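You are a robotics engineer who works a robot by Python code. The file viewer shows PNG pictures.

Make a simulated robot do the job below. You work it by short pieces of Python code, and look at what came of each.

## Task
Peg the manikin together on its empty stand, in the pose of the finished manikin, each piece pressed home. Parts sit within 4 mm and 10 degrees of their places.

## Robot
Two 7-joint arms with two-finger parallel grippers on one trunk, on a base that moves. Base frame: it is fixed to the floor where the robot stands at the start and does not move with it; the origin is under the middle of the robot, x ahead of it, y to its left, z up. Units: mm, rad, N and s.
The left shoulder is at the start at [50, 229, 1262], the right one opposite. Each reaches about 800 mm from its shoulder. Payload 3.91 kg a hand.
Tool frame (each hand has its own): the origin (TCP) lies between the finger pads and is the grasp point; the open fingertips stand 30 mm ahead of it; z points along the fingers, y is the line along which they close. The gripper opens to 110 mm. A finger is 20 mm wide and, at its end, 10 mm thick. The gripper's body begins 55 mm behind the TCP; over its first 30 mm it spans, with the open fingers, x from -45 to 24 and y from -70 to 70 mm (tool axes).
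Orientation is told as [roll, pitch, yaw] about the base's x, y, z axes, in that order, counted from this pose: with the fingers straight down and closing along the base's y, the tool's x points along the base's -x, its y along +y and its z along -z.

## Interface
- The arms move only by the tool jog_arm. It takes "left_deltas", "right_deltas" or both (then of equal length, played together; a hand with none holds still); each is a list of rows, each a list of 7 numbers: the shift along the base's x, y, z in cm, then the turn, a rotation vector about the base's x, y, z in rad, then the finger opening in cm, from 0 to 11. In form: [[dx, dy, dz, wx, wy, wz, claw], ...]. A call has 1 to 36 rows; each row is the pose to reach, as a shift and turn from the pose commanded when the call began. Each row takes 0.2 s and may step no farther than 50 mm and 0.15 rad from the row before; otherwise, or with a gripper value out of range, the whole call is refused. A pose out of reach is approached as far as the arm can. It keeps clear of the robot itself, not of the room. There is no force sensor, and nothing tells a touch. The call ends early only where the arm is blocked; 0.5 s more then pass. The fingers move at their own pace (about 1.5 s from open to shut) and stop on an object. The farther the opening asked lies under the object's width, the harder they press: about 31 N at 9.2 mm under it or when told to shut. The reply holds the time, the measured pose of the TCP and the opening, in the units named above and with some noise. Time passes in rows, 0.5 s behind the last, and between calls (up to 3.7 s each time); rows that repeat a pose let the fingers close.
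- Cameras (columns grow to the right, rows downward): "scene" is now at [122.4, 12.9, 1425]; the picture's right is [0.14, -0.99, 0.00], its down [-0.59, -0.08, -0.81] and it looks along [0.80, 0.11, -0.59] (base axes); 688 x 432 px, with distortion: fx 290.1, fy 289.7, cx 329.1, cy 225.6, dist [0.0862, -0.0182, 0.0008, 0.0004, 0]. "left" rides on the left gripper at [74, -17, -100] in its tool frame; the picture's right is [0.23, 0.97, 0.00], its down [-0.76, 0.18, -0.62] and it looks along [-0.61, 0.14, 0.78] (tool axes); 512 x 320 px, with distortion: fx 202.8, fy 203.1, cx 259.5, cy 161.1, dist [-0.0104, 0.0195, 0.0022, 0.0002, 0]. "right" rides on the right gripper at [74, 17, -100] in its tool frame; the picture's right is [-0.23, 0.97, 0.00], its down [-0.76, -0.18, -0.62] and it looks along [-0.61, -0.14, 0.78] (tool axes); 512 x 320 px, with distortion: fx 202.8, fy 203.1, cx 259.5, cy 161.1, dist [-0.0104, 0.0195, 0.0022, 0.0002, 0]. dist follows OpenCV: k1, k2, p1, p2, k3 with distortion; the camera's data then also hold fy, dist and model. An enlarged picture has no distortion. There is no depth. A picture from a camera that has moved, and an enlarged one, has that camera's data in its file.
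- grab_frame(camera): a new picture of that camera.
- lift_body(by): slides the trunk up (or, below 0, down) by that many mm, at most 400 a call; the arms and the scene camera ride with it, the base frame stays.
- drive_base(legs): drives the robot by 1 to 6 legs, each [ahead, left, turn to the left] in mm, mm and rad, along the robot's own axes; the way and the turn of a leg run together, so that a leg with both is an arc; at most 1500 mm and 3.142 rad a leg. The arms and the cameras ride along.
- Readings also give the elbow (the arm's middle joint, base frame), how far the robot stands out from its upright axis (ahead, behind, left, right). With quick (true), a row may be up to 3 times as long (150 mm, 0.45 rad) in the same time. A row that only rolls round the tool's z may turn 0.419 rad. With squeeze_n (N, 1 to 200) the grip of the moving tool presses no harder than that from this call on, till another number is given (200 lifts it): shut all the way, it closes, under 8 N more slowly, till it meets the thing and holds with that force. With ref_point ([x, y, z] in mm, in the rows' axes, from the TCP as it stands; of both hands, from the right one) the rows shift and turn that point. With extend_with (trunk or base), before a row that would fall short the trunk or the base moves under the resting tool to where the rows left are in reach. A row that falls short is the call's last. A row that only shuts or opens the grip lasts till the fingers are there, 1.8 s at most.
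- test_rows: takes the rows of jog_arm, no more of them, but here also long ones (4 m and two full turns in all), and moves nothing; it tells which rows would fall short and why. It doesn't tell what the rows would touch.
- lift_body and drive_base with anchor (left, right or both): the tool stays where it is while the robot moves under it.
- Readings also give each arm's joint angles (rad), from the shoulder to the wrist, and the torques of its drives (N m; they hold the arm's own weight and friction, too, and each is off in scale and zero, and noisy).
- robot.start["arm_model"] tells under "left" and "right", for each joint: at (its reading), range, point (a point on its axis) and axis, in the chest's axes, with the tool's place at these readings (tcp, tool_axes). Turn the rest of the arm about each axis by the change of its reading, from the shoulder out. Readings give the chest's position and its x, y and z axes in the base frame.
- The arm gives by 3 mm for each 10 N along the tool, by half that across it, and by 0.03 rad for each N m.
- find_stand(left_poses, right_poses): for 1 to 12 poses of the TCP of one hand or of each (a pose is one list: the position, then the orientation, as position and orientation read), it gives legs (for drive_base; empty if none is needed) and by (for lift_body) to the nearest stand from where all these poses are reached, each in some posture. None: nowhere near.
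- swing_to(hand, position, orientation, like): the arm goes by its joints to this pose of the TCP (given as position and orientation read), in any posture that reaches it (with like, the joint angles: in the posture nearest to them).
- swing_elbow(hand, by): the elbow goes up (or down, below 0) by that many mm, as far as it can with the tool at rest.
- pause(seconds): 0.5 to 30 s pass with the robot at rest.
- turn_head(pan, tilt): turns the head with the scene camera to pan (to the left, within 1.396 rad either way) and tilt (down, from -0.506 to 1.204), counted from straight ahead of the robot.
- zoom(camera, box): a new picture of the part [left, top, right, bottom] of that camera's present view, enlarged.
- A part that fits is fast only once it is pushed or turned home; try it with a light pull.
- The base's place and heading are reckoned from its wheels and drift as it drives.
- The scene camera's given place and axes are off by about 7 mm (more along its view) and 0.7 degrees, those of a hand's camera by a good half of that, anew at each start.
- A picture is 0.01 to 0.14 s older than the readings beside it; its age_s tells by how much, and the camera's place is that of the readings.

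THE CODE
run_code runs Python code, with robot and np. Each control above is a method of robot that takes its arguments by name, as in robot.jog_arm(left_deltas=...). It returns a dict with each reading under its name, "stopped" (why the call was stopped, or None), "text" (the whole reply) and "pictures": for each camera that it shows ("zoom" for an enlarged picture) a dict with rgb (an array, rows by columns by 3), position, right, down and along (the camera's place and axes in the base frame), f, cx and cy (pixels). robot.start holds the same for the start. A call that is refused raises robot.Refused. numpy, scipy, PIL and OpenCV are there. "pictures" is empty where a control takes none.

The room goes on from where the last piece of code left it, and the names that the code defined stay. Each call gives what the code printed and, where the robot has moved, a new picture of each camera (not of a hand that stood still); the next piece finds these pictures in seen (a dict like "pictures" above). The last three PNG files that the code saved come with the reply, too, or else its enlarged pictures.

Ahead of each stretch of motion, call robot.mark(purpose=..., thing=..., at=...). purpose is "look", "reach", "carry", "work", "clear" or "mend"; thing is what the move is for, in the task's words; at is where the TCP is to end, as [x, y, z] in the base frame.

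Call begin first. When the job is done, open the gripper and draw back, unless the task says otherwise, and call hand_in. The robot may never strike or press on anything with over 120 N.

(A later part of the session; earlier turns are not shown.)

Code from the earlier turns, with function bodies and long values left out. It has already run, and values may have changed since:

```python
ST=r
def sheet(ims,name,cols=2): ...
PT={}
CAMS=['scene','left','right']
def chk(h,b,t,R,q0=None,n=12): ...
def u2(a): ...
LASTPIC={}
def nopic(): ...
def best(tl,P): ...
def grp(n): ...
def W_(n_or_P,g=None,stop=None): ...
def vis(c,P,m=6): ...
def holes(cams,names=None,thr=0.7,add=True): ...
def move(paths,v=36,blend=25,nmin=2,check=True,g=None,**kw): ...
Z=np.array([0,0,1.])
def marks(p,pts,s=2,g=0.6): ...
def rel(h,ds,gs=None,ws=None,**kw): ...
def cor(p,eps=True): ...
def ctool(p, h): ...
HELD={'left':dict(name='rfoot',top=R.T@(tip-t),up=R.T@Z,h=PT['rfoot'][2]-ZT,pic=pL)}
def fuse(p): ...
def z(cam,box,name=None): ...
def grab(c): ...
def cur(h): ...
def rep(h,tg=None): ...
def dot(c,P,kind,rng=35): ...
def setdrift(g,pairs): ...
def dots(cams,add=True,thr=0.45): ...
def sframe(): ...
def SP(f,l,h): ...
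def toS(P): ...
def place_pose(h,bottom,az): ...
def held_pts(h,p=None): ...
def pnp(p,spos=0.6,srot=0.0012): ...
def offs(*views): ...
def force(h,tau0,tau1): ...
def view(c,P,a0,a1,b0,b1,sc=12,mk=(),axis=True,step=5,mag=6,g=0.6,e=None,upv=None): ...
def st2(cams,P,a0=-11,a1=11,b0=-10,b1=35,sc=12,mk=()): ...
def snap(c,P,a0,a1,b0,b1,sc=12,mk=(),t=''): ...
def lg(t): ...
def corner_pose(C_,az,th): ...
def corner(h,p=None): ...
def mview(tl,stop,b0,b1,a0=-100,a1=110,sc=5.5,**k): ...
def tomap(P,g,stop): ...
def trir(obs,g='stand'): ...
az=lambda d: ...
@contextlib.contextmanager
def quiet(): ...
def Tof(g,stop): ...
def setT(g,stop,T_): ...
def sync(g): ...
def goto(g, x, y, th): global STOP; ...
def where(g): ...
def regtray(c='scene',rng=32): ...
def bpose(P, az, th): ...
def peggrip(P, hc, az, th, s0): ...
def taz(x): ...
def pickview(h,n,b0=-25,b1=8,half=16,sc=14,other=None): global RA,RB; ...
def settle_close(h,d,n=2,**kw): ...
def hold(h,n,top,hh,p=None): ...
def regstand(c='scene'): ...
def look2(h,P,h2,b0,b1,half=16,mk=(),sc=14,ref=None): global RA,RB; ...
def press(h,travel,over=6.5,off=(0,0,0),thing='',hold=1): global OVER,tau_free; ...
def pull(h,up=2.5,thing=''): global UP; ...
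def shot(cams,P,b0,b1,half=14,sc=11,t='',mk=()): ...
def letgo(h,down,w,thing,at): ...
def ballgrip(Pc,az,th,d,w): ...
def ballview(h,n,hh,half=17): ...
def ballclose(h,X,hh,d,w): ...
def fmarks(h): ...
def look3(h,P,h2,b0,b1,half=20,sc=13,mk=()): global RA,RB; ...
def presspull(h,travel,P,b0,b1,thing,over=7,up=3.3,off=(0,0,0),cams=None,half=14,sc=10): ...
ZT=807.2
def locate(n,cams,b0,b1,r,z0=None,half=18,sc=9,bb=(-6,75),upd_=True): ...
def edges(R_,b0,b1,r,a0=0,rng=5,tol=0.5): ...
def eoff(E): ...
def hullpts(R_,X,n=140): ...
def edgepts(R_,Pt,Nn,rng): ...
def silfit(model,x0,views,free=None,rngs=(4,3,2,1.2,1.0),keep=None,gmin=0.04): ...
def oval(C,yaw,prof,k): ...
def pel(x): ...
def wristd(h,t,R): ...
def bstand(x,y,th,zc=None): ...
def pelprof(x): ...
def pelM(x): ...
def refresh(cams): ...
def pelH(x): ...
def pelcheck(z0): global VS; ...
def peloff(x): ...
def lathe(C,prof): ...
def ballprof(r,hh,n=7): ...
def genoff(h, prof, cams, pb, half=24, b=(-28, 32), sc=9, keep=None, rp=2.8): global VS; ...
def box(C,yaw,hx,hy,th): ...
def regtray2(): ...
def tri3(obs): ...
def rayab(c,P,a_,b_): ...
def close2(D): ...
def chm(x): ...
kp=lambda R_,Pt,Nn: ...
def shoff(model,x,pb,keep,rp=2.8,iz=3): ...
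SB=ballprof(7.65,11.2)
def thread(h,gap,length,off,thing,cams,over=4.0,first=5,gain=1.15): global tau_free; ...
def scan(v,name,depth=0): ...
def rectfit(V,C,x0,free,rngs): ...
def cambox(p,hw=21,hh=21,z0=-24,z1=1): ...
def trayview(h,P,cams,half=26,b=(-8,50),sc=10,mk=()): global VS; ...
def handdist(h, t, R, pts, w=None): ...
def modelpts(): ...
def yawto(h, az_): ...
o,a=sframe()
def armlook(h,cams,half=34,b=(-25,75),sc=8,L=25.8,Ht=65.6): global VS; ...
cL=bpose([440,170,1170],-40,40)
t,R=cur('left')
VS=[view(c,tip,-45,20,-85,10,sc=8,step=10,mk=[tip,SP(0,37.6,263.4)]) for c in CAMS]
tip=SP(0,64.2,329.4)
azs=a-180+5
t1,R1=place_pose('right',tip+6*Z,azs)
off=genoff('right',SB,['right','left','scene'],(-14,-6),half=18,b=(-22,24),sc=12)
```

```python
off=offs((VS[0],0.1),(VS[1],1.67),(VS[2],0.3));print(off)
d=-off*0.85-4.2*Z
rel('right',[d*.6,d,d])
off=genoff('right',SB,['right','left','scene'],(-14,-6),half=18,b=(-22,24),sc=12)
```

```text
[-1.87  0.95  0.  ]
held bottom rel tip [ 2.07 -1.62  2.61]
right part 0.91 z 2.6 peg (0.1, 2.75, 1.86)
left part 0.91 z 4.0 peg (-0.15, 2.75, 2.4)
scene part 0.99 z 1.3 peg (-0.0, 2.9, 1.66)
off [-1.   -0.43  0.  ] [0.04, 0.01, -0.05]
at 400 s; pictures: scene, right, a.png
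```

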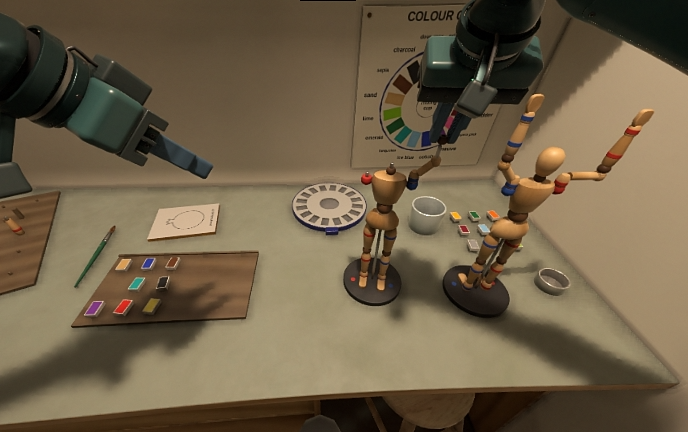

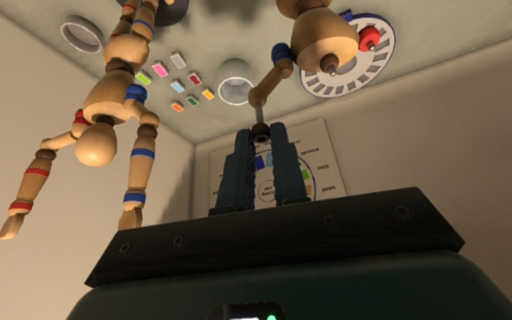

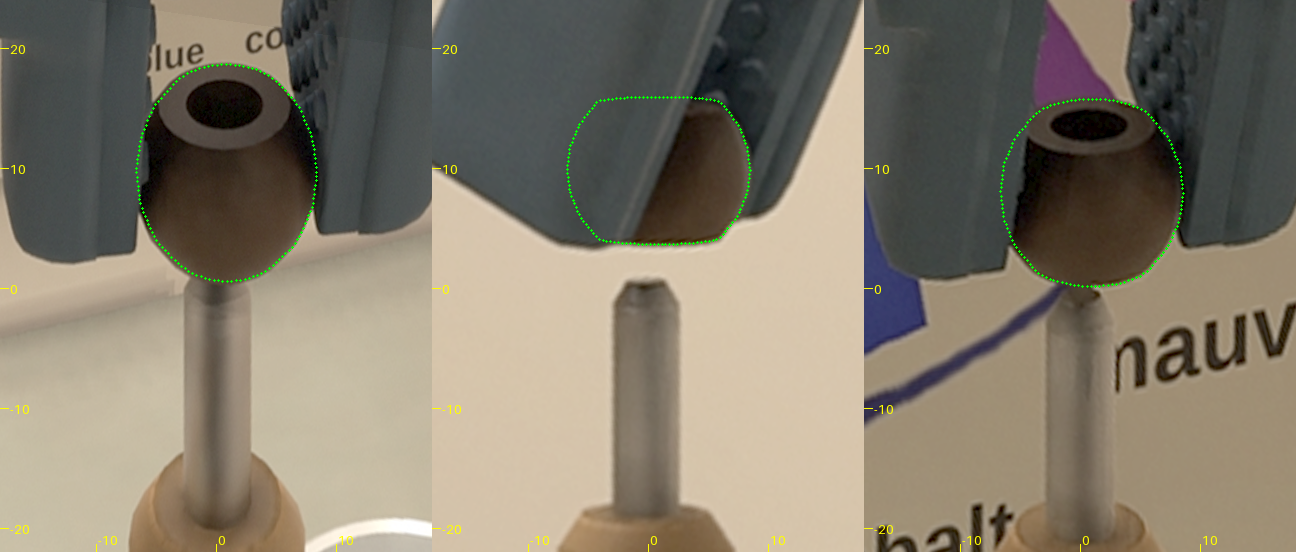

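```python
thread('right',3.1,19,np.array([-1.0,-0.3,0]),'elbow ball threaded onto the blue elbow peg',['right','left','scene'],over=2.8)
```

```text
in [-0.65 -0.53  0.78]
in right held top, bottom in stand frame [ -3.62  63.45 335.23] [ -3.62  63.45 324.23]
down [-4.39 -4.5   6.01]
down right held top, bottom in stand frame [ -3.02  63.81 320.52] [ -3.04  63.81 309.52]
at 403 s; pictures: scene, right, a.png
```

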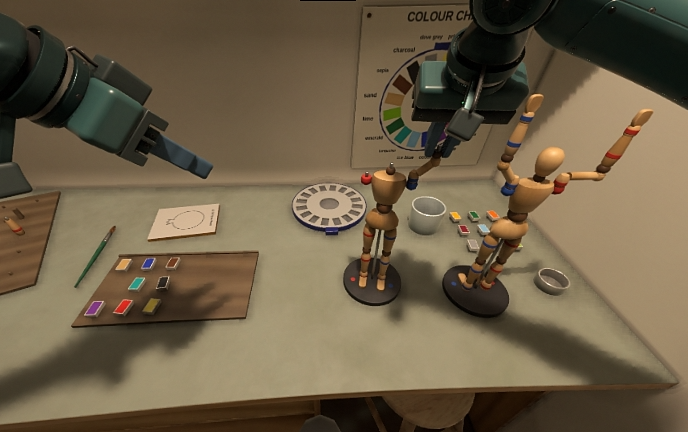

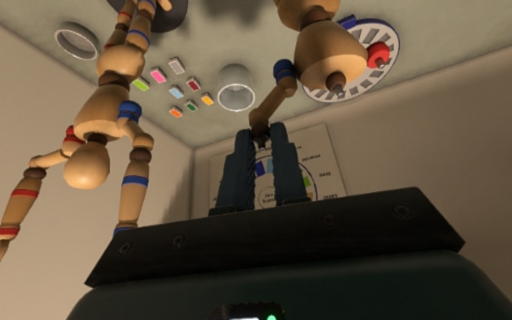

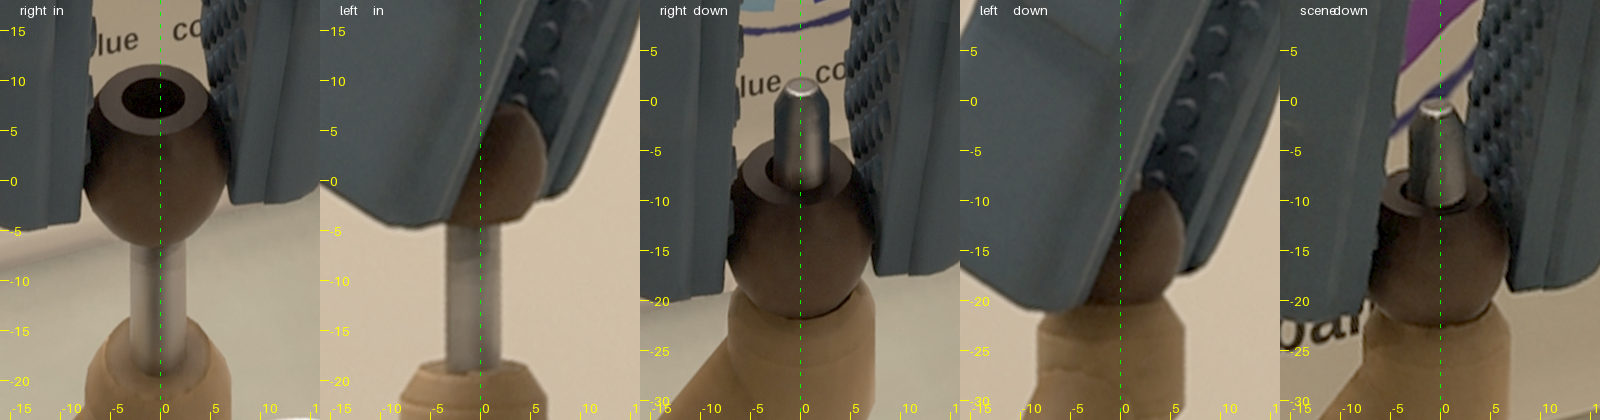

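```python
cR=bpose([410,-190,1130],20,40)
letgo('right',-3.8,27,'blue elbow ball',cR[0])
t,R=cur('right')
move({'right':[(t+22*Z-16*u2(azs),R),(t+20*Z-70*u2(azs),R),(*cR,40)]},v=34)
refresh(CAMS)
VS=[view(c,tip,-30,30,-45,10,sc=9,step=10,mk=[tip]) for c in CAMS]
sheet([V.im for V in VS],'a.png',cols=3)
```

```text
right t [ 590.52  -77.86 1129.  ] rpy [ -0.31 -39.91   6.22] w 42.7 q [ 1.6   1.13 -1.21  2.39  1.31 -1.4   0.92] | read-cam [-0.03  0.51 -2.01] | err [ 0.68  0.41 -1.  ] [-0.24  0.07 -0.05] deg
at 406 s; pictures: scene, right, a.png
```

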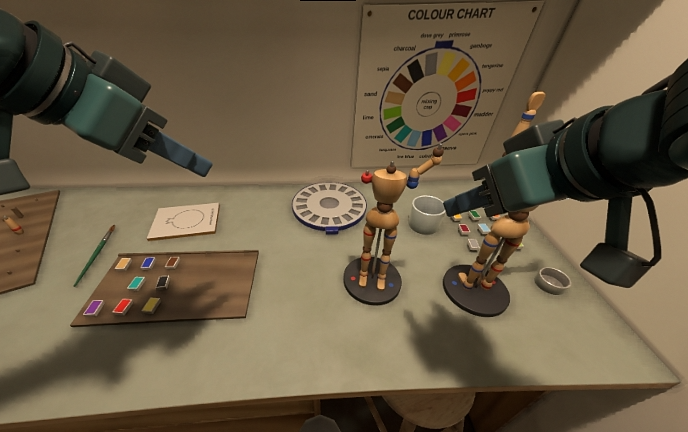

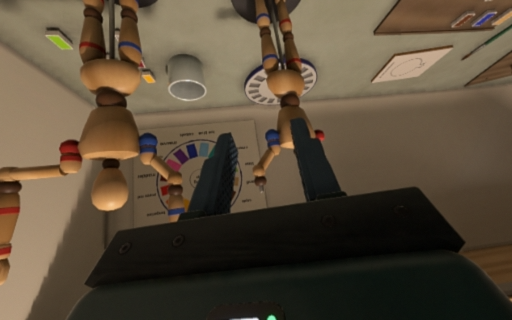

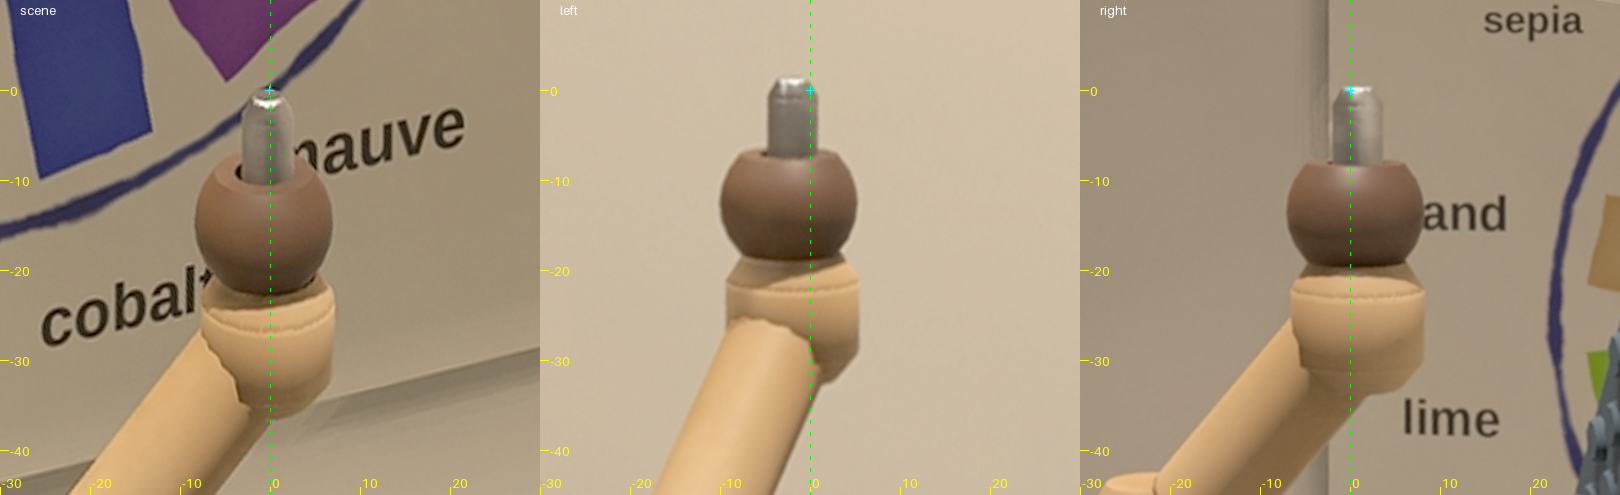

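```python
def axis3(P,b0,b1,r,cams,rng=5,show=False):
    vs=[];ims=[]
    for c in cams:
        V=view(c,P,-r-rng-2,r+rng+2,b0-6,b1+6,sc=12);e=edges(V,b0,b1,r,rng=rng,tol=.3);vs.append((V,e[0]));ims.append(V.im);print('  ',c,e,end='')
    o_=offs(*vs);print(' res',[round(float(v[0].e@o_-v[1]),2) for v in vs]);return (P+o_,ims) if show else P+o_
with quiet(): dots(CAMS)
regstand();o,a=sframe();refresh(CAMS)
for n,P,r_,bb,cs in(('neck',SP(0,0,292.6),2.8,(-7,-3),['scene','left']),('elB',SP(0,64,329.4),2.8,(-7,-3),CAMS),('shB',SP(0,37.6,268),8.2,(-1.5,1.5),CAMS),('shR',SP(0,-37.6,271.7),2.8,(-7,-3),['scene','left'])):
    print(n,toS(axis3(P,*bb,r_,cs)))
nopic()
```

```text
drift [-133.76  -89.15] -9.853162845580863
dot gap 83.92691251757658 robot in map [338.79 205.87  -0.07]
   scene (0.7, 2.8, 0.8)   left (-0.9, 2.75, 1.6) res [0.0, 0.0]
neck [ -1.89   0.78 292.6 ]
   scene (0.35, 2.95, 1.34)   left (-1.75, 2.7, 2.76)   right (1.0, 2.8, 1.12) res [-0.35, 0.2, 0.25]
elB [ -2.23  64.42 329.4 ]
   scene (0.6, 8.1, 6.02)   left (-1.2, 8.05, 0.92)   right (1.2, 8.15, 2.29) res [-0.24, 0.14, 0.17]
shB [ -1.81  38.19 268.  ]
   scene (0.7, 2.8, 1.61)   left (-0.65, 2.8, 1.3) res [0.0, -0.0]
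shR [ -1.57 -36.97 271.7 ]
at 406 s; pictures: dummy.png
```

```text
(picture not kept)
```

```python
robot.mark(purpose='reach',thing='head and red upper arm on the tray',at=W_('head').tolist())
goto('tray',413,1045,-0.04)
regtray2()
def fixpts(cams):
    for c in cams:
        with quiet(): holes([c])
        pnp(LASTPIC[c])
fixpts(CAMS)
P0h=W_('head')*[1,1,0]+ZT*Z
VS=[view(c,P0h,-24,24,-10,54,sc=8,step=10,mk=[W_('head')]) for c in CAMS]
def hdm(x): return lathe(P0h+[x[0],x[1],0],[(0,x[2]),(x[8],x[3]),(x[9],x[4]),(35,x[5]),(41,x[6]),(x[7],2.5)])
xhd,ims=silfit(hdm,[0,0,7.5,12,15.3,13.6,8.5,44,11,25.5],VS,rngs=(3,2,1.2,1))
Pr=(W_('rsh')+W_('rarm'))/2*[1,1,0]+ZT*Z
ims+=[view(c,Pr,-38,38,-15,60,sc=6,step=10,mk=[W_('rsh'),W_('rarm')]).im for c in CAMS]
sheet(ims,'a.png',cols=3);print(ST['chest position'])
```

```text
base [458.4, 1034.7, -0.22] dt 7.800000000000011
(np.float64(0.07870549559489685), [15, -15, -2])
rect [ 18.04 -15.51  12.12 190.14 179.48] mad 0.2
drift [  37.8  -130.81] -10.563422448407271
robot in map [ 404.08 1053.16   -0.04]
fit [ 2.3  -0.19  8.05 13.42 15.46 12.93  7.53 44.   11.63 24.34] mad 0.17
[459.1, 1039.1, 1183.3]
at 414 s; pictures: scene, right, left, a.png
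```

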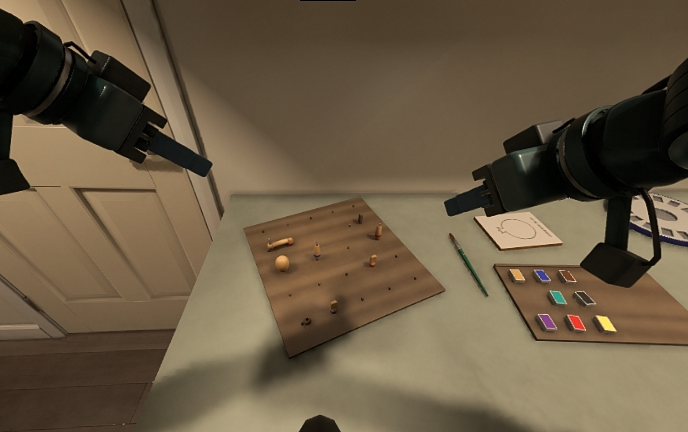

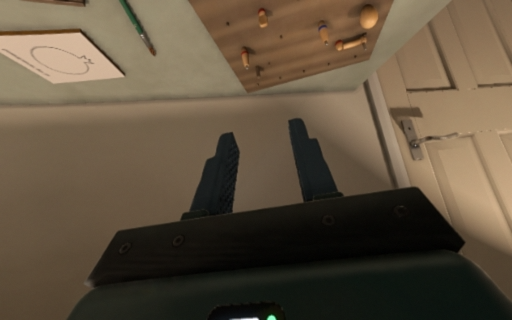

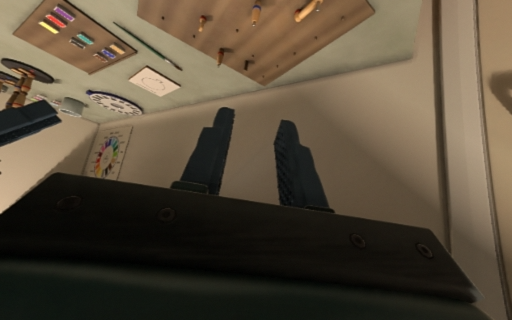

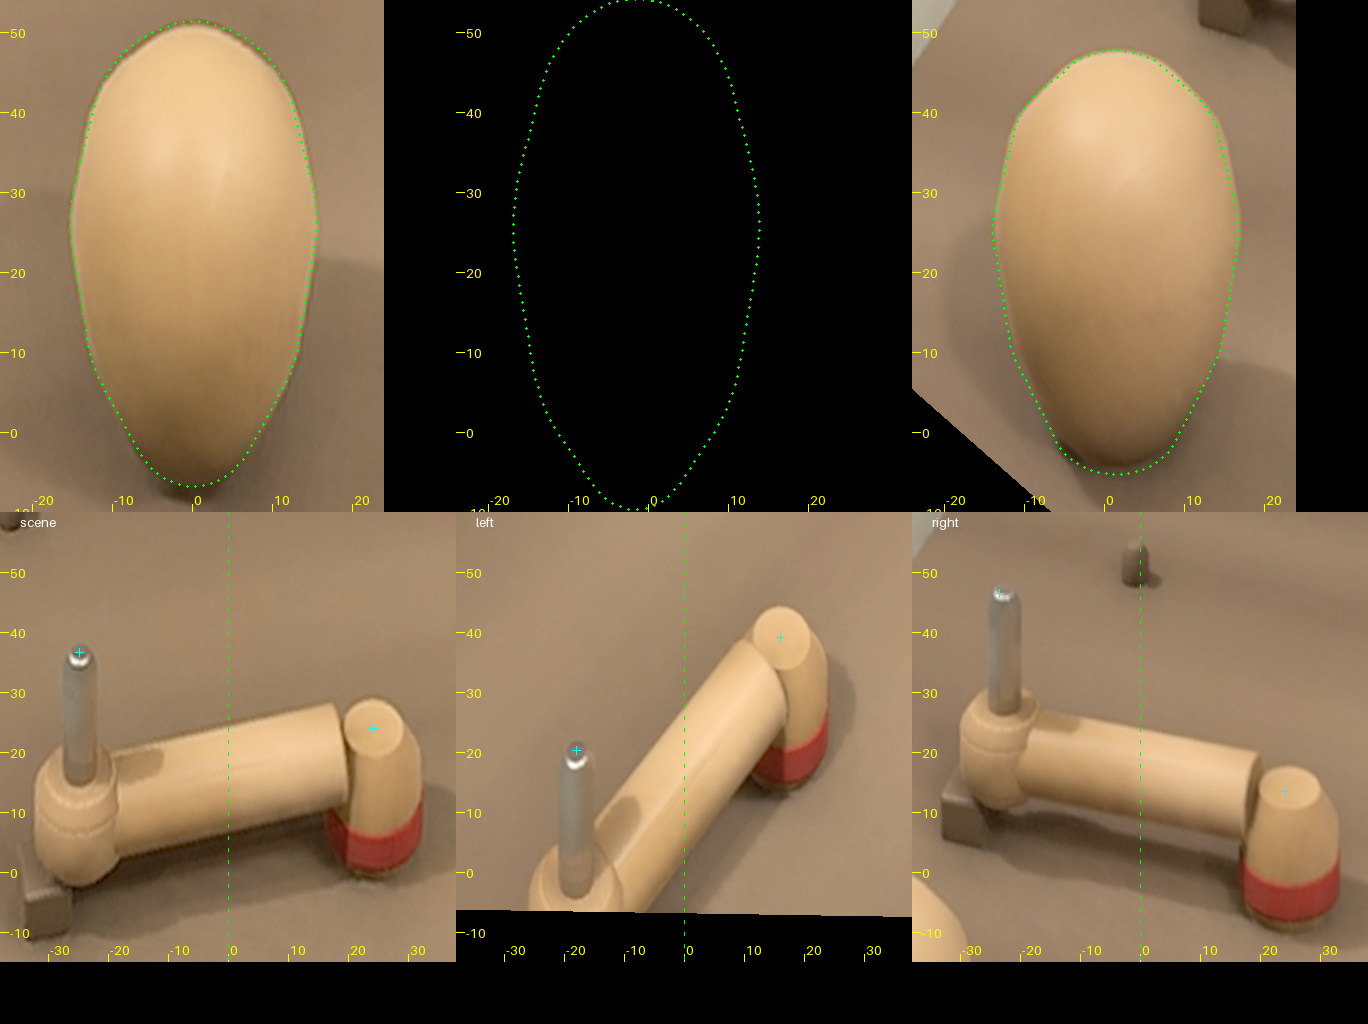

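```python
PT['head'][:2]=[970.2,1137.2]
HP=[(0,7.7),(11.5,13.0),(25,15.4),(35,13.3),(41,8.0),(43.7,2.5)]
Q={h:np.array(ST[h+'_joint angles']) for h in('left','right')};b=(*ST['robot x, y, heading'],ST['chest position'][2])
P0h=W_('head')*[1,1,0]+ZT*Z
azH=taz(25);tH,RH=ballgrip(P0h+25*Z,azH,45,9,9.7);chk('right',b,tH,RH)
azA=taz(-63.5);tA,RA_=peggrip(W_('rsh'),ZT+2.5,azA,45,2.0);chk('left',b,tA,RA_)
robot.mark(purpose='reach',thing='head',at=tH.tolist())
move({'right':[(tH+60*Z-45*u2(azH),RH,46),(tH+4*Z,RH,46)]},v=36)
trayview('right',P0h,['right','left','scene'],half=30,b=(-8,54),mk=[P0h+25*Z])
with quiet(): y,_=silfit(lambda y:lathe(P0h+y[0]*VS[0].e+y[1]*Z,HP),[0,0],[VS[0]],rngs=(2.5,1.5,1))
print(y)
```

```text
right err 0.0 0.000 q [ 0.9   0.07 -1.31  1.33  0.31 -0.99  0.86] margin 0.48 sh-wr 505 elbow [697. 743. 994.] wrist [886. 976. 981.]
left err 0.0 0.000 q [ 0.91  0.35 -0.87  0.9   1.44 -0.94 -0.94] margin 0.75 sh-wr 566 elbow [ 813. 1283. 1011.] wrist [1070. 1132.  972.]
right t [1017.27 1008.84  850.86] rpy [  0.08 -44.84  14.48] w 46.2 q [ 1.12  0.12 -1.61  1.35  0.46 -0.92  1.11] | read-cam [ 0.26  0.71 -1.12] | err [ 1.32 -0.99 -0.19] [0.01 0.17 0.1 ] deg
point in tool [20.99  1.22 40.7 ] corner rel. point [ 0.55 -1.13 15.34]
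[0.51 0.04]
at 417 s; pictures: scene, right, a.png
```

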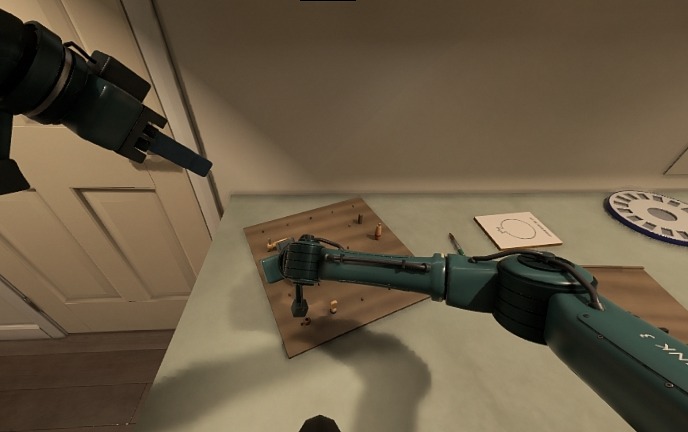

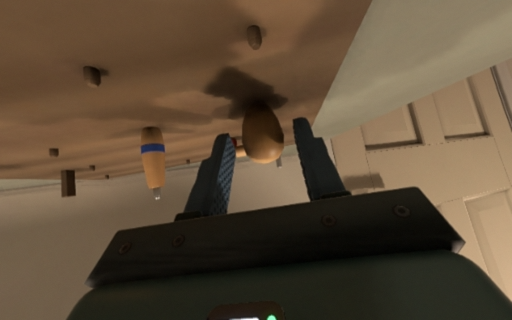

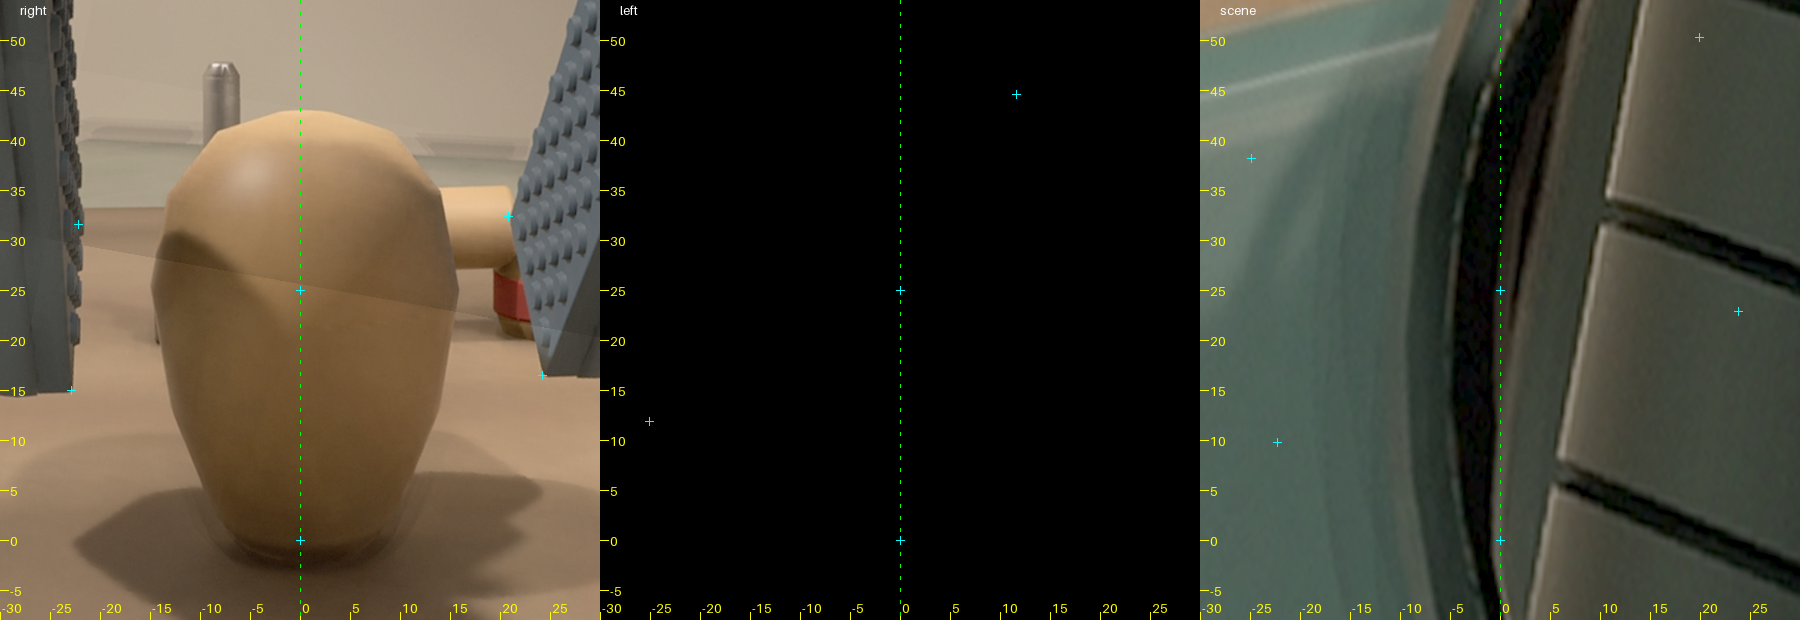

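```python
t,R=ctool(LASTPIC['right'],'right')
close2({'right':R@[0,0.6,0]-3.5*Z})
trayview('right',P0h,['right'],half=30,b=(-8,54),mk=[P0h+25*Z])
with quiet(): y,_=silfit(lambda y:lathe(P0h+y[0]*VS[0].e+y[1]*Z,HP),[0,0],[VS[0]],rngs=(2.5,1.5,1))
print(y)
```

```text
right t [1016.05 1008.92  846.64] rpy [  0.11 -44.87  14.42] w 28.7 q [ 1.13  0.12 -1.63  1.34  0.45 -0.9   1.13] | read-cam [-0.9   1.95  0.13]
point in tool [17.21  0.83 38.52] corner rel. point [-0.66 -1.05 11.12]
[1.07 0.  ]
at 419 s; pictures: scene, right, a.png
```

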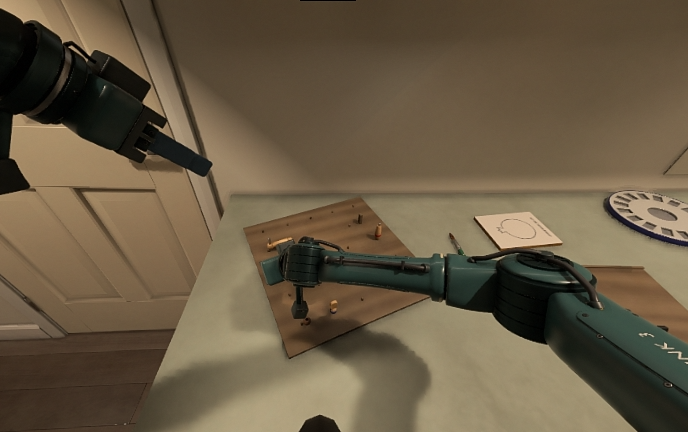

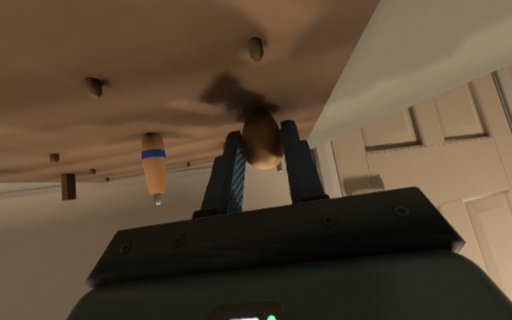

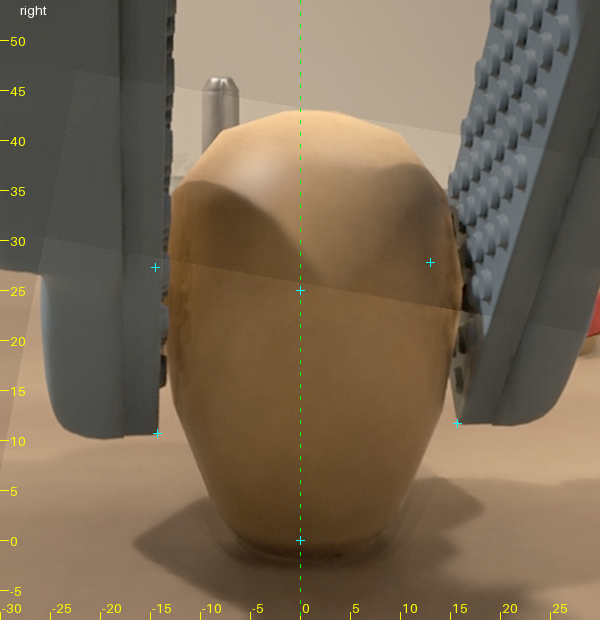

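```python
hold('right','head',P0h+43.5*Z,43.5);HELD['right']['top'][1]=-0.2
cR=bpose([420,-200,1130],15,45);tr,Rr_=cur('right')
robot.mark(purpose='reach',thing='red upper arm (head lifted in the other hand)',at=tA.tolist())
move({'right':[(tr+70*Z,Rr_),cR],'left':[(tA+170*Z-130*u2(azA),RA_,32),(tA+60*Z-20*u2(azA),RA_,32),(tA+5*Z,RA_,32)]},v=34)
Pk=W_('rsh')*[1,1,0]+ZT*Z
trayview('left',Pk,['left','scene','right'],half=30,b=(-12,60),mk=[W_('rsh'),W_('rarm')])
```

```text
held head [-13.48   0.89   7.69] [-0.71  0.   -0.71]
right t [ 823.97  749.39 1132.07] rpy [ -0.3  -45.2    2.51] w 28.5 q [ 1.56  1.19 -1.19  2.42  1.19 -1.37  0.99] | read-cam [-0.74  2.21 -0.55] | err [-0.66  1.73  2.07] [-0.21 -0.2  -0.1 ] deg
left t [1105.46 1003.01  842.3 ] rpy [ -0.28 -44.95 -74.02] w 31.9 q [ 0.95  0.36 -0.97  0.91  1.51 -0.9  -0.92] | read-cam [ 0.67 -0.81 -0.39] | err [-1.23  0.22 -0.69] [-0.01  0.2  -0.15] deg
point in tool [12.99  1.28 36.62] corner rel. point [-1.91  2.13  6.8 ]
at 423 s; pictures: scene, right, left, a.png
```

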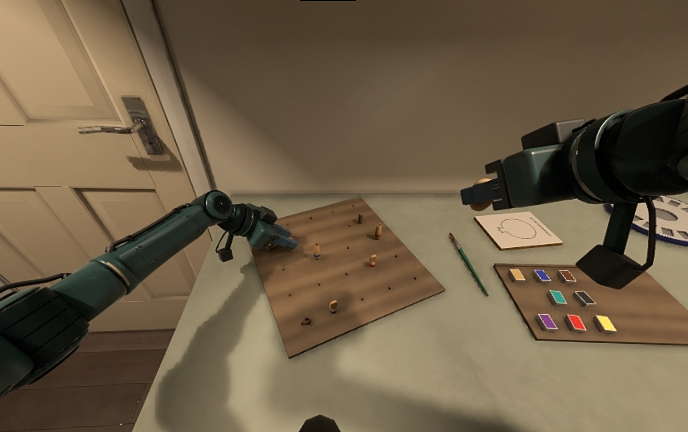

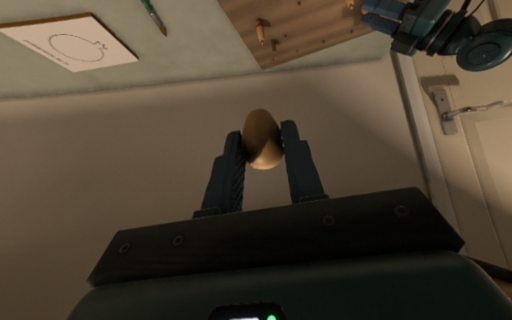

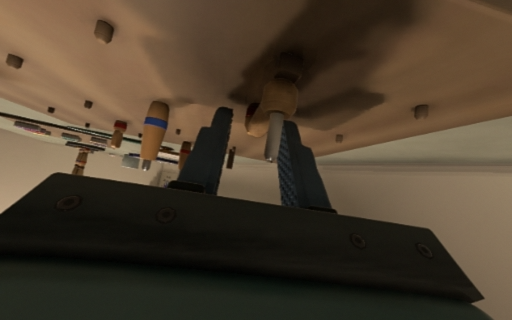

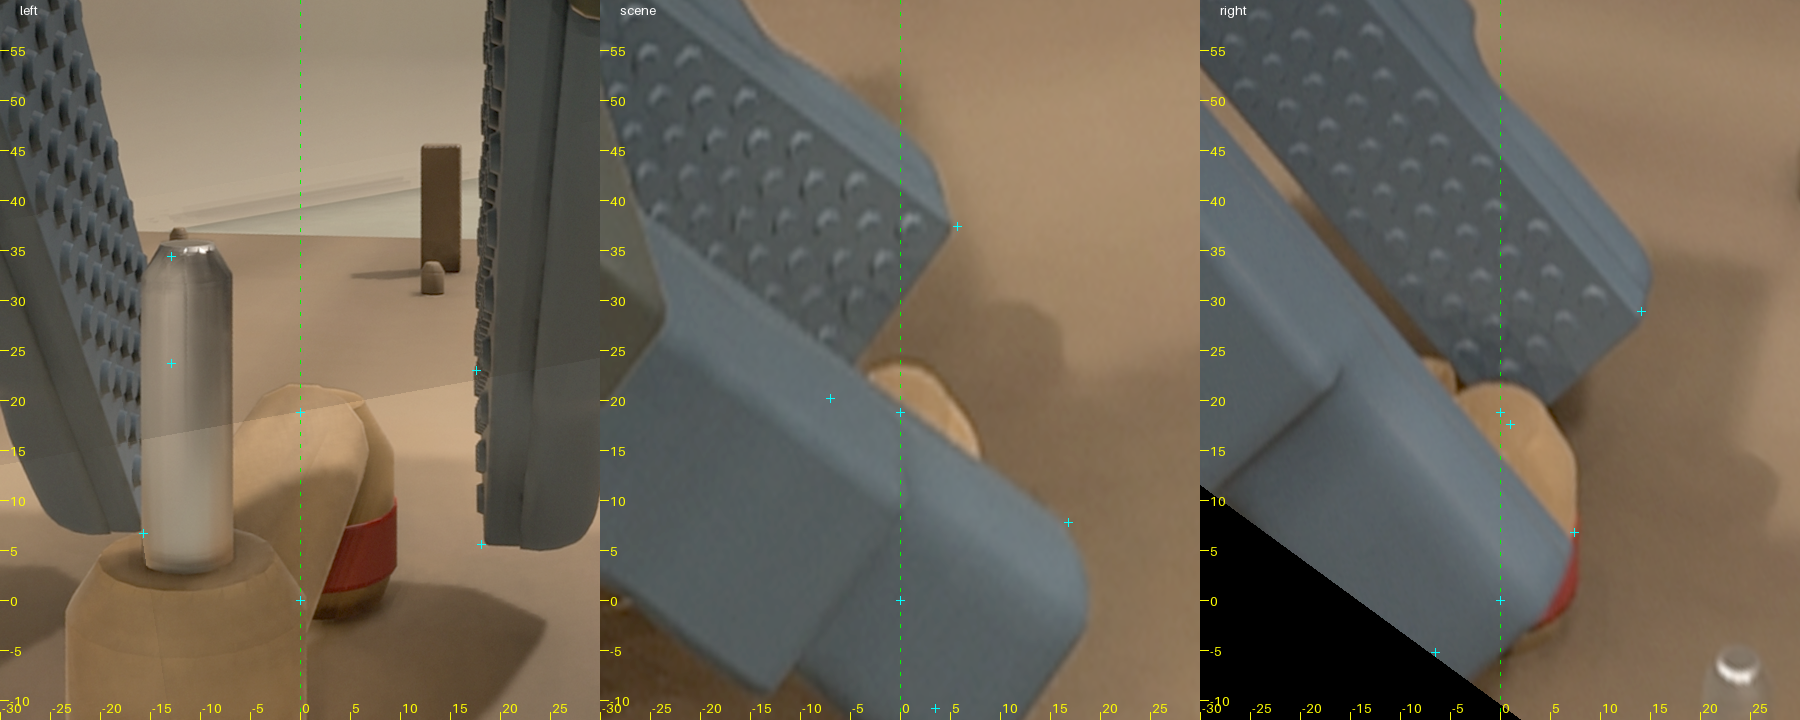

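```python
close2({'left':0.6*u2(azA)-4.2*Z})
trayview('left',Pk,['left','scene','right'],half=30,b=(-12,60),mk=[W_('rsh'),W_('rarm')])
print(edges(VS[0],10,25,4.5,a0=-11,rng=4))
```

```text
left t [1106.37 1002.61  838.21] rpy [ -0.3  -44.87 -73.96] w 14.9 q [ 0.95  0.36 -0.96  0.9   1.51 -0.9  -0.93] | read-cam [-0.14 -0.22 -0.82]
point in tool [10.5   0.5  33.31] corner rel. point [-1.02  1.77  2.7 ]
(-12.45, 4.6, 2.35)
at 425 s; pictures: scene, left, a.png
```

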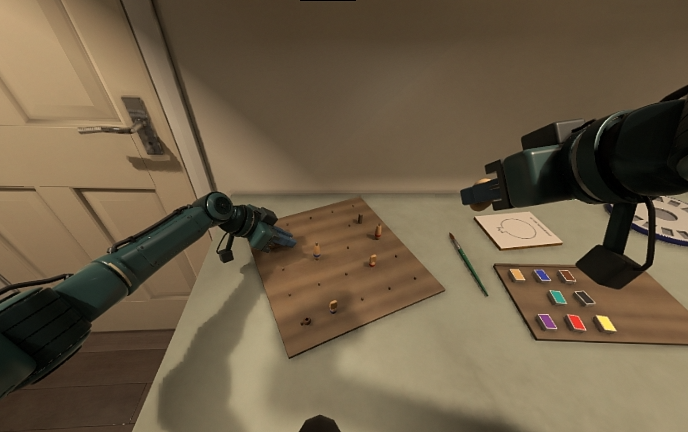

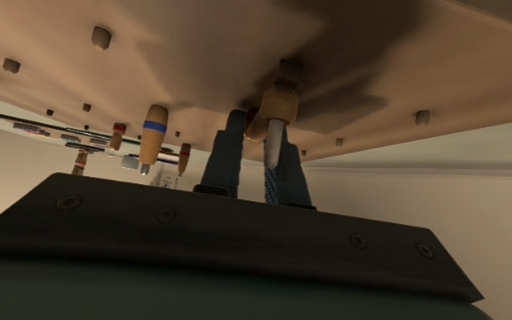

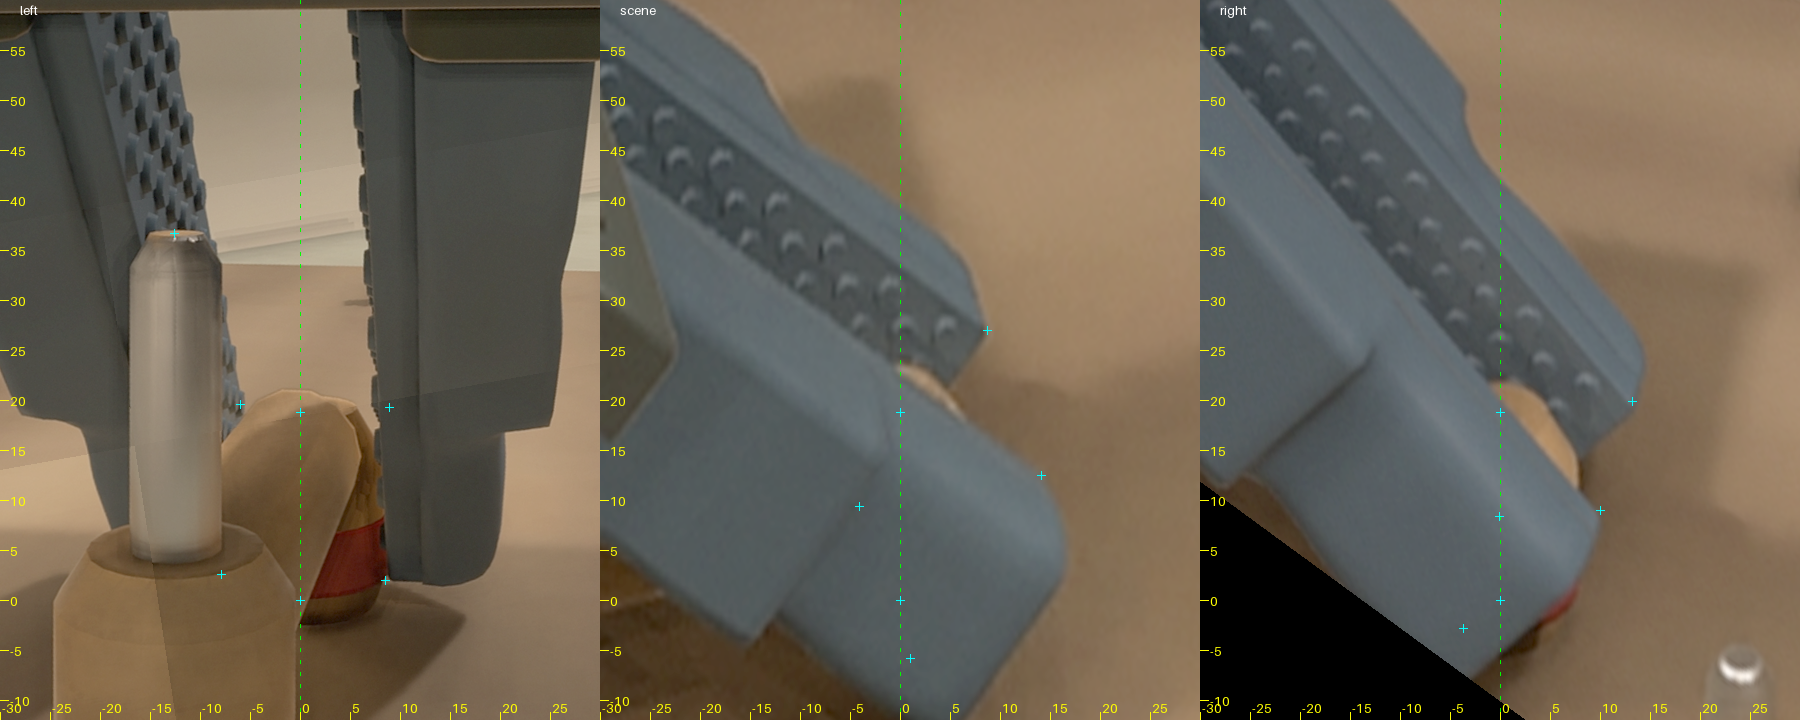

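```python
hold('left','rarm',Pk+18.5*Z,18.7);HELD['left']['top'][1]=0
t,R=ctool(LASTPIC['left'],'left');HELD['left']['dir']=R.T@u2(taz(112.7))
robot.mark(purpose='carry',thing='head and red upper arm to the stand',at=SP(0,0,320).tolist())
cL=bpose([440,170,1160],-45,45);tl,Rl=cur('left')
move({'left':[(tl+70*Z,Rl),cL]},v=36)
goto('stand',330,215,-0.06)
regstand()
o,a=sframe();refresh(CAMS)
tipN=axis3(SP(0,0,292.6),-7,-3,2.8,['scene','left']);tipR=axis3(SP(0,-37.6,271.7),-7,-3,2.8,['scene','left']);print(toS(tipN),toS(tipR))
VS=[view(c,SP(0,0,292.6),-50,50,-45,45,sc=6,step=10,mk=[tipN,tipR]) for c in CAMS]
sheet([V.im for V in VS],'a.png',cols=3)
```

```text
held rarm [-2.56  0.43 20.2 ] [-0.71 -0.   -0.71]
left t [ 921.53 1104.95 1158.99] rpy [  0.23 -45.09 -57.75] w 14.9 q [ 1.24  1.02 -0.76  2.19  1.49 -1.35  0.32] | read-cam [-1.67 -0.71 -0.18] | err [-3.36  0.57 -1.01] [ 0.01 -0.18  0.01] deg
base [243.0, 255.6, -0.252] dt 7.600000000000023
drift [-147.46 -102.77] -10.743937015079734
dot gap 84.04225943942946 robot in map [343.36 264.51  -0.06]
   scene (0.45, 2.8, 0.97)   left (-0.85, 2.7, 2.08) res [0.0, 0.0]
   scene (0.45, 2.8, 1.7)   left (-0.9, 2.75, 1.36) res [-0.0, -0.0]
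[ -1.63   0.75 292.6 ] [ -1.69 -36.99 271.7 ]
at 435 s; pictures: scene, right, left, a.png
```

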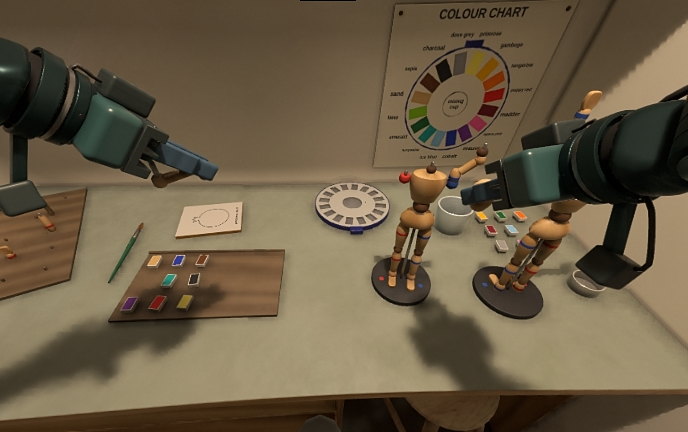

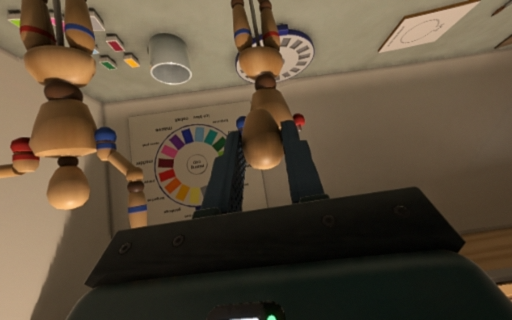

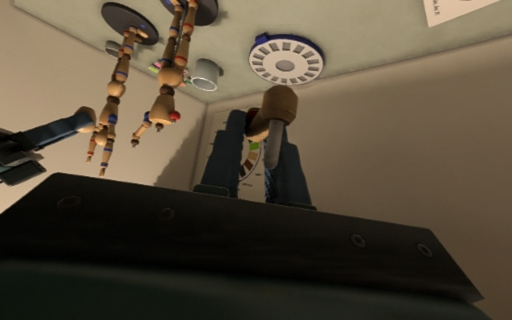

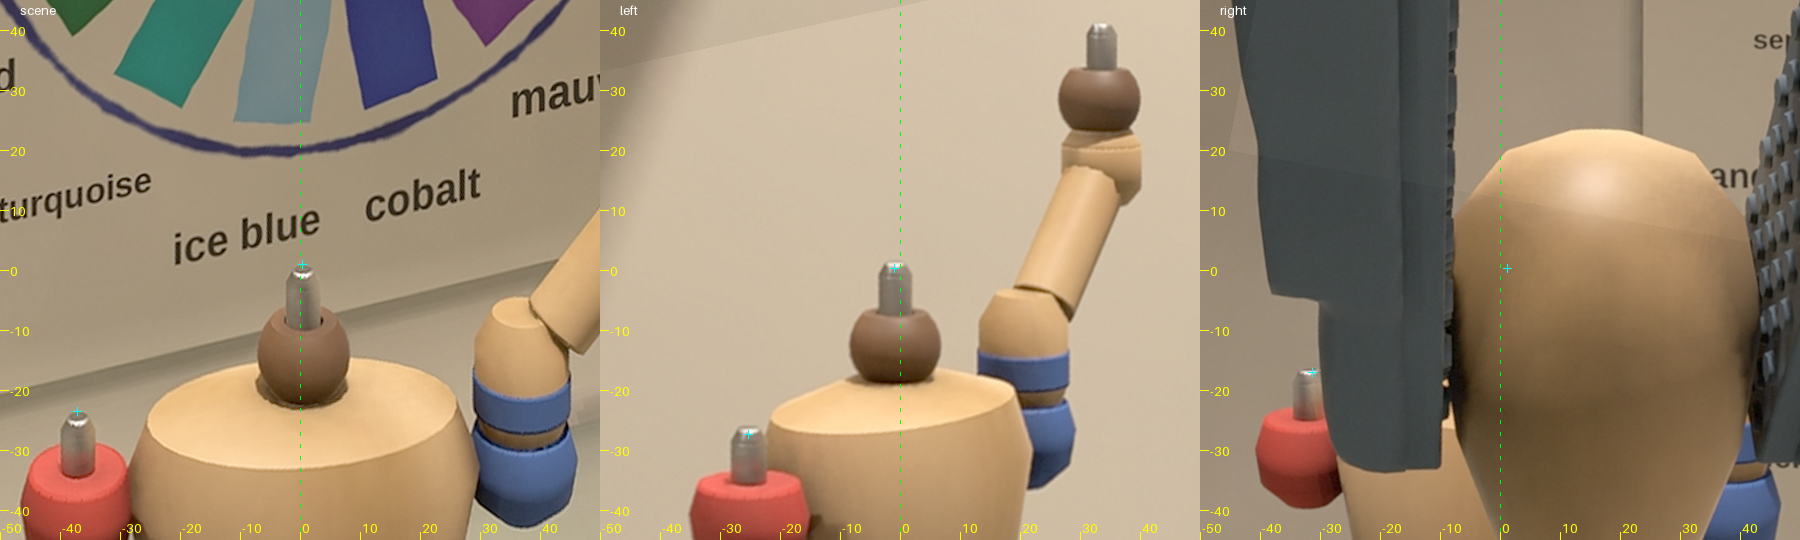

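```python
def mypts(parts):
    o_=[]
    def seg(A,B,r): o_.extend([np.r_[A+(B-A)*s,r] for s in np.linspace(0,1,12)])
    if 'barm' in parts: seg(SP(0,37.6,268),SP(0,40,277),8.3);seg(SP(0,44,279),SP(0,64,303),7.3);seg(SP(0,64,303),SP(0,64,322),7.7)
    if 'rarm' in parts: seg(SP(0,-37.6,277),SP(0,-88,278),8.3);seg(SP(0,-88,278),SP(0,-88,298),7.7)
    if 'head' in parts: seg(SP(0,0,297),SP(0,0,313),15.4)
    if 'bfore' in parts: seg(SP(0,64,325),SP(0,64,370),8.5)
    if 'rfore' in parts: seg(SP(0,-88,300),SP(0,-88,347),8.5)
    if 'bhand' in parts: seg(SP(0,64,370),SP(0,64,395),8.5)
    if 'rhand' in parts: seg(SP(0,-88,347),SP(0,-88,372),8.5)
    return np.array(o_)
tip=tipN.copy();azs=a-180+28
t1,R1=place_pose('right',tip+6*Z,azs);t2=t1-14.5*Z
print(handdist('right',t2,R1,modelpts(),46),handdist('right',t2,R1,mypts(['barm']),44))
robot.mark(purpose='carry',thing='head onto the neck peg',at=t2.tolist())
move({'right':[(t1+14*Z-35*u2(azs),R1),(t1,R1)]},v=20)
kpH=lambda R_,Pt,Nn:Pt[:,1]<26
off=genoff('right',HP,['right','left','scene'],(-7.5,-4),half=26,b=(-22,54),sc=9,keep=kpH)
```

```text
('rail', 67.1) ('finger-', 8.8)
right t [ 710.5   -44.   1149.96] rpy [ -0.21 -44.96   1.67] w 28.5 q [ 1.56  0.9  -1.22  2.    1.14 -1.35  0.82] | read-cam [-0.2   0.8  -0.72] | err [0.7  0.76 0.93] [-0.22 -0.1   0.12] deg
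held bottom rel tip [0.76 0.63 6.95]
right part -1.07 z 8.1 peg (-1.15, 2.9, 2.43)
left part -1.75 z 7.8 peg (-0.05, 2.7, 2.28)
scene part -1.09 z 6.4 peg (-0.05, 2.9, 1.82)
off [ 1.82 -0.19  0.  ] [-0.07, -0.05, 0.1]
at 437 s; pictures: scene, right, a.png
```

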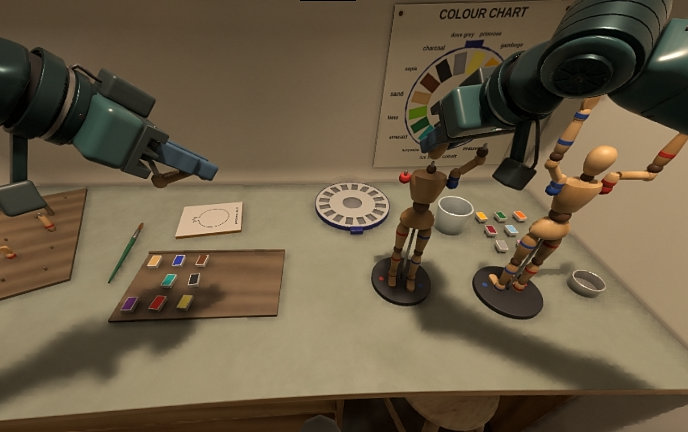

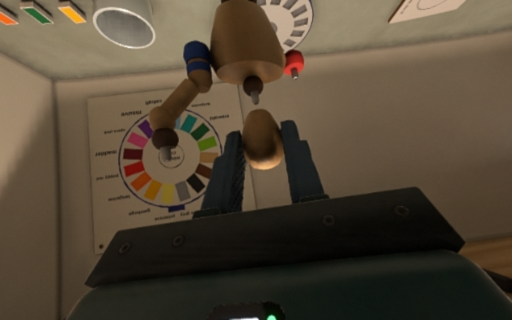

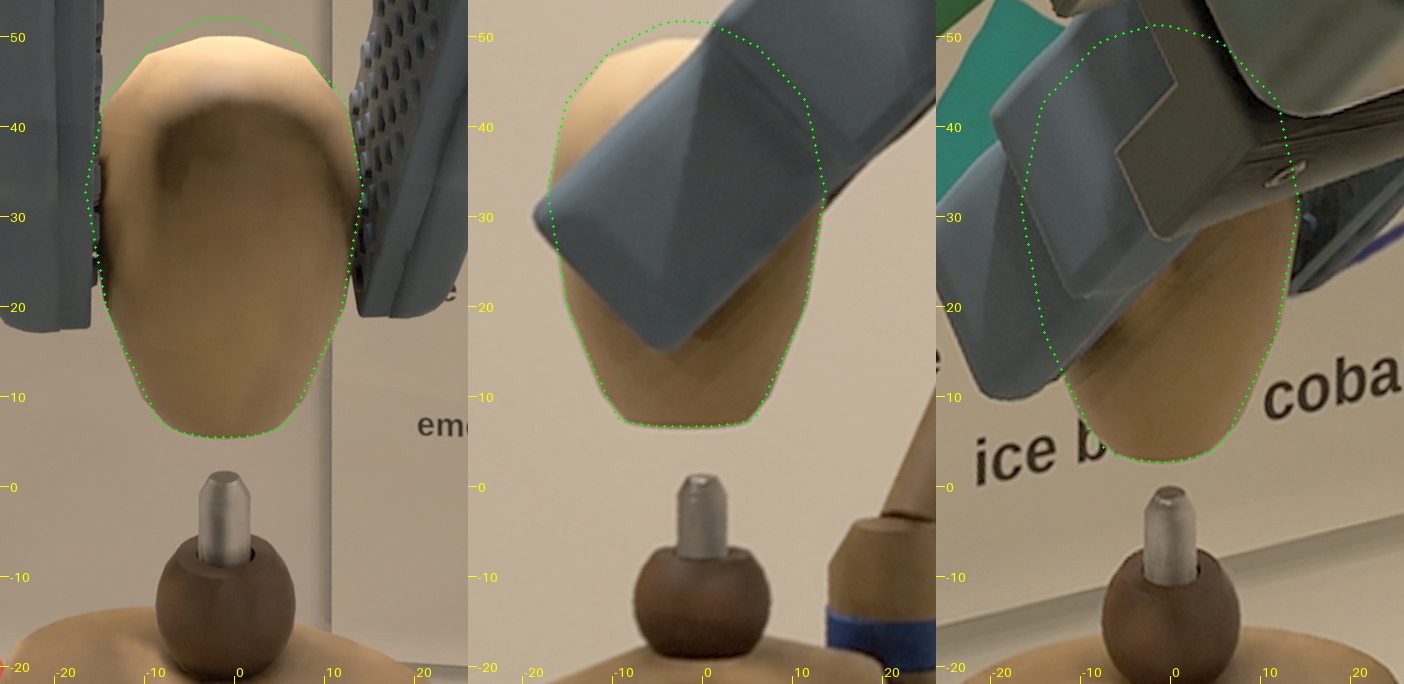

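```python
HP=[(0,7.2),(11.5,12.8),(24.5,15.3),(34,13.3),(40.5,8.5),(42.7,2.5)]
d=-off*0.85-3.8*Z
rel('right',[d*.6,d,d])
off=genoff('right',HP,['right','left','scene'],(-7.5,-4),half=26,b=(-22,54),sc=9,keep=kpH)
```

```text
held bottom rel tip [-0.49 -0.56  3.73]
right part 0.26 z 4.5 peg (-0.9, 2.85, 2.62)
left part 0.27 z 4.4 peg (-0.35, 2.65, 2.25)
scene part 1.14 z 2.5 peg (-0.35, 2.85, 1.87)
off [-0.5  -1.25  0.  ] [0.13, 0.1, -0.19]
at 438 s; pictures: scene, right, a.png
```

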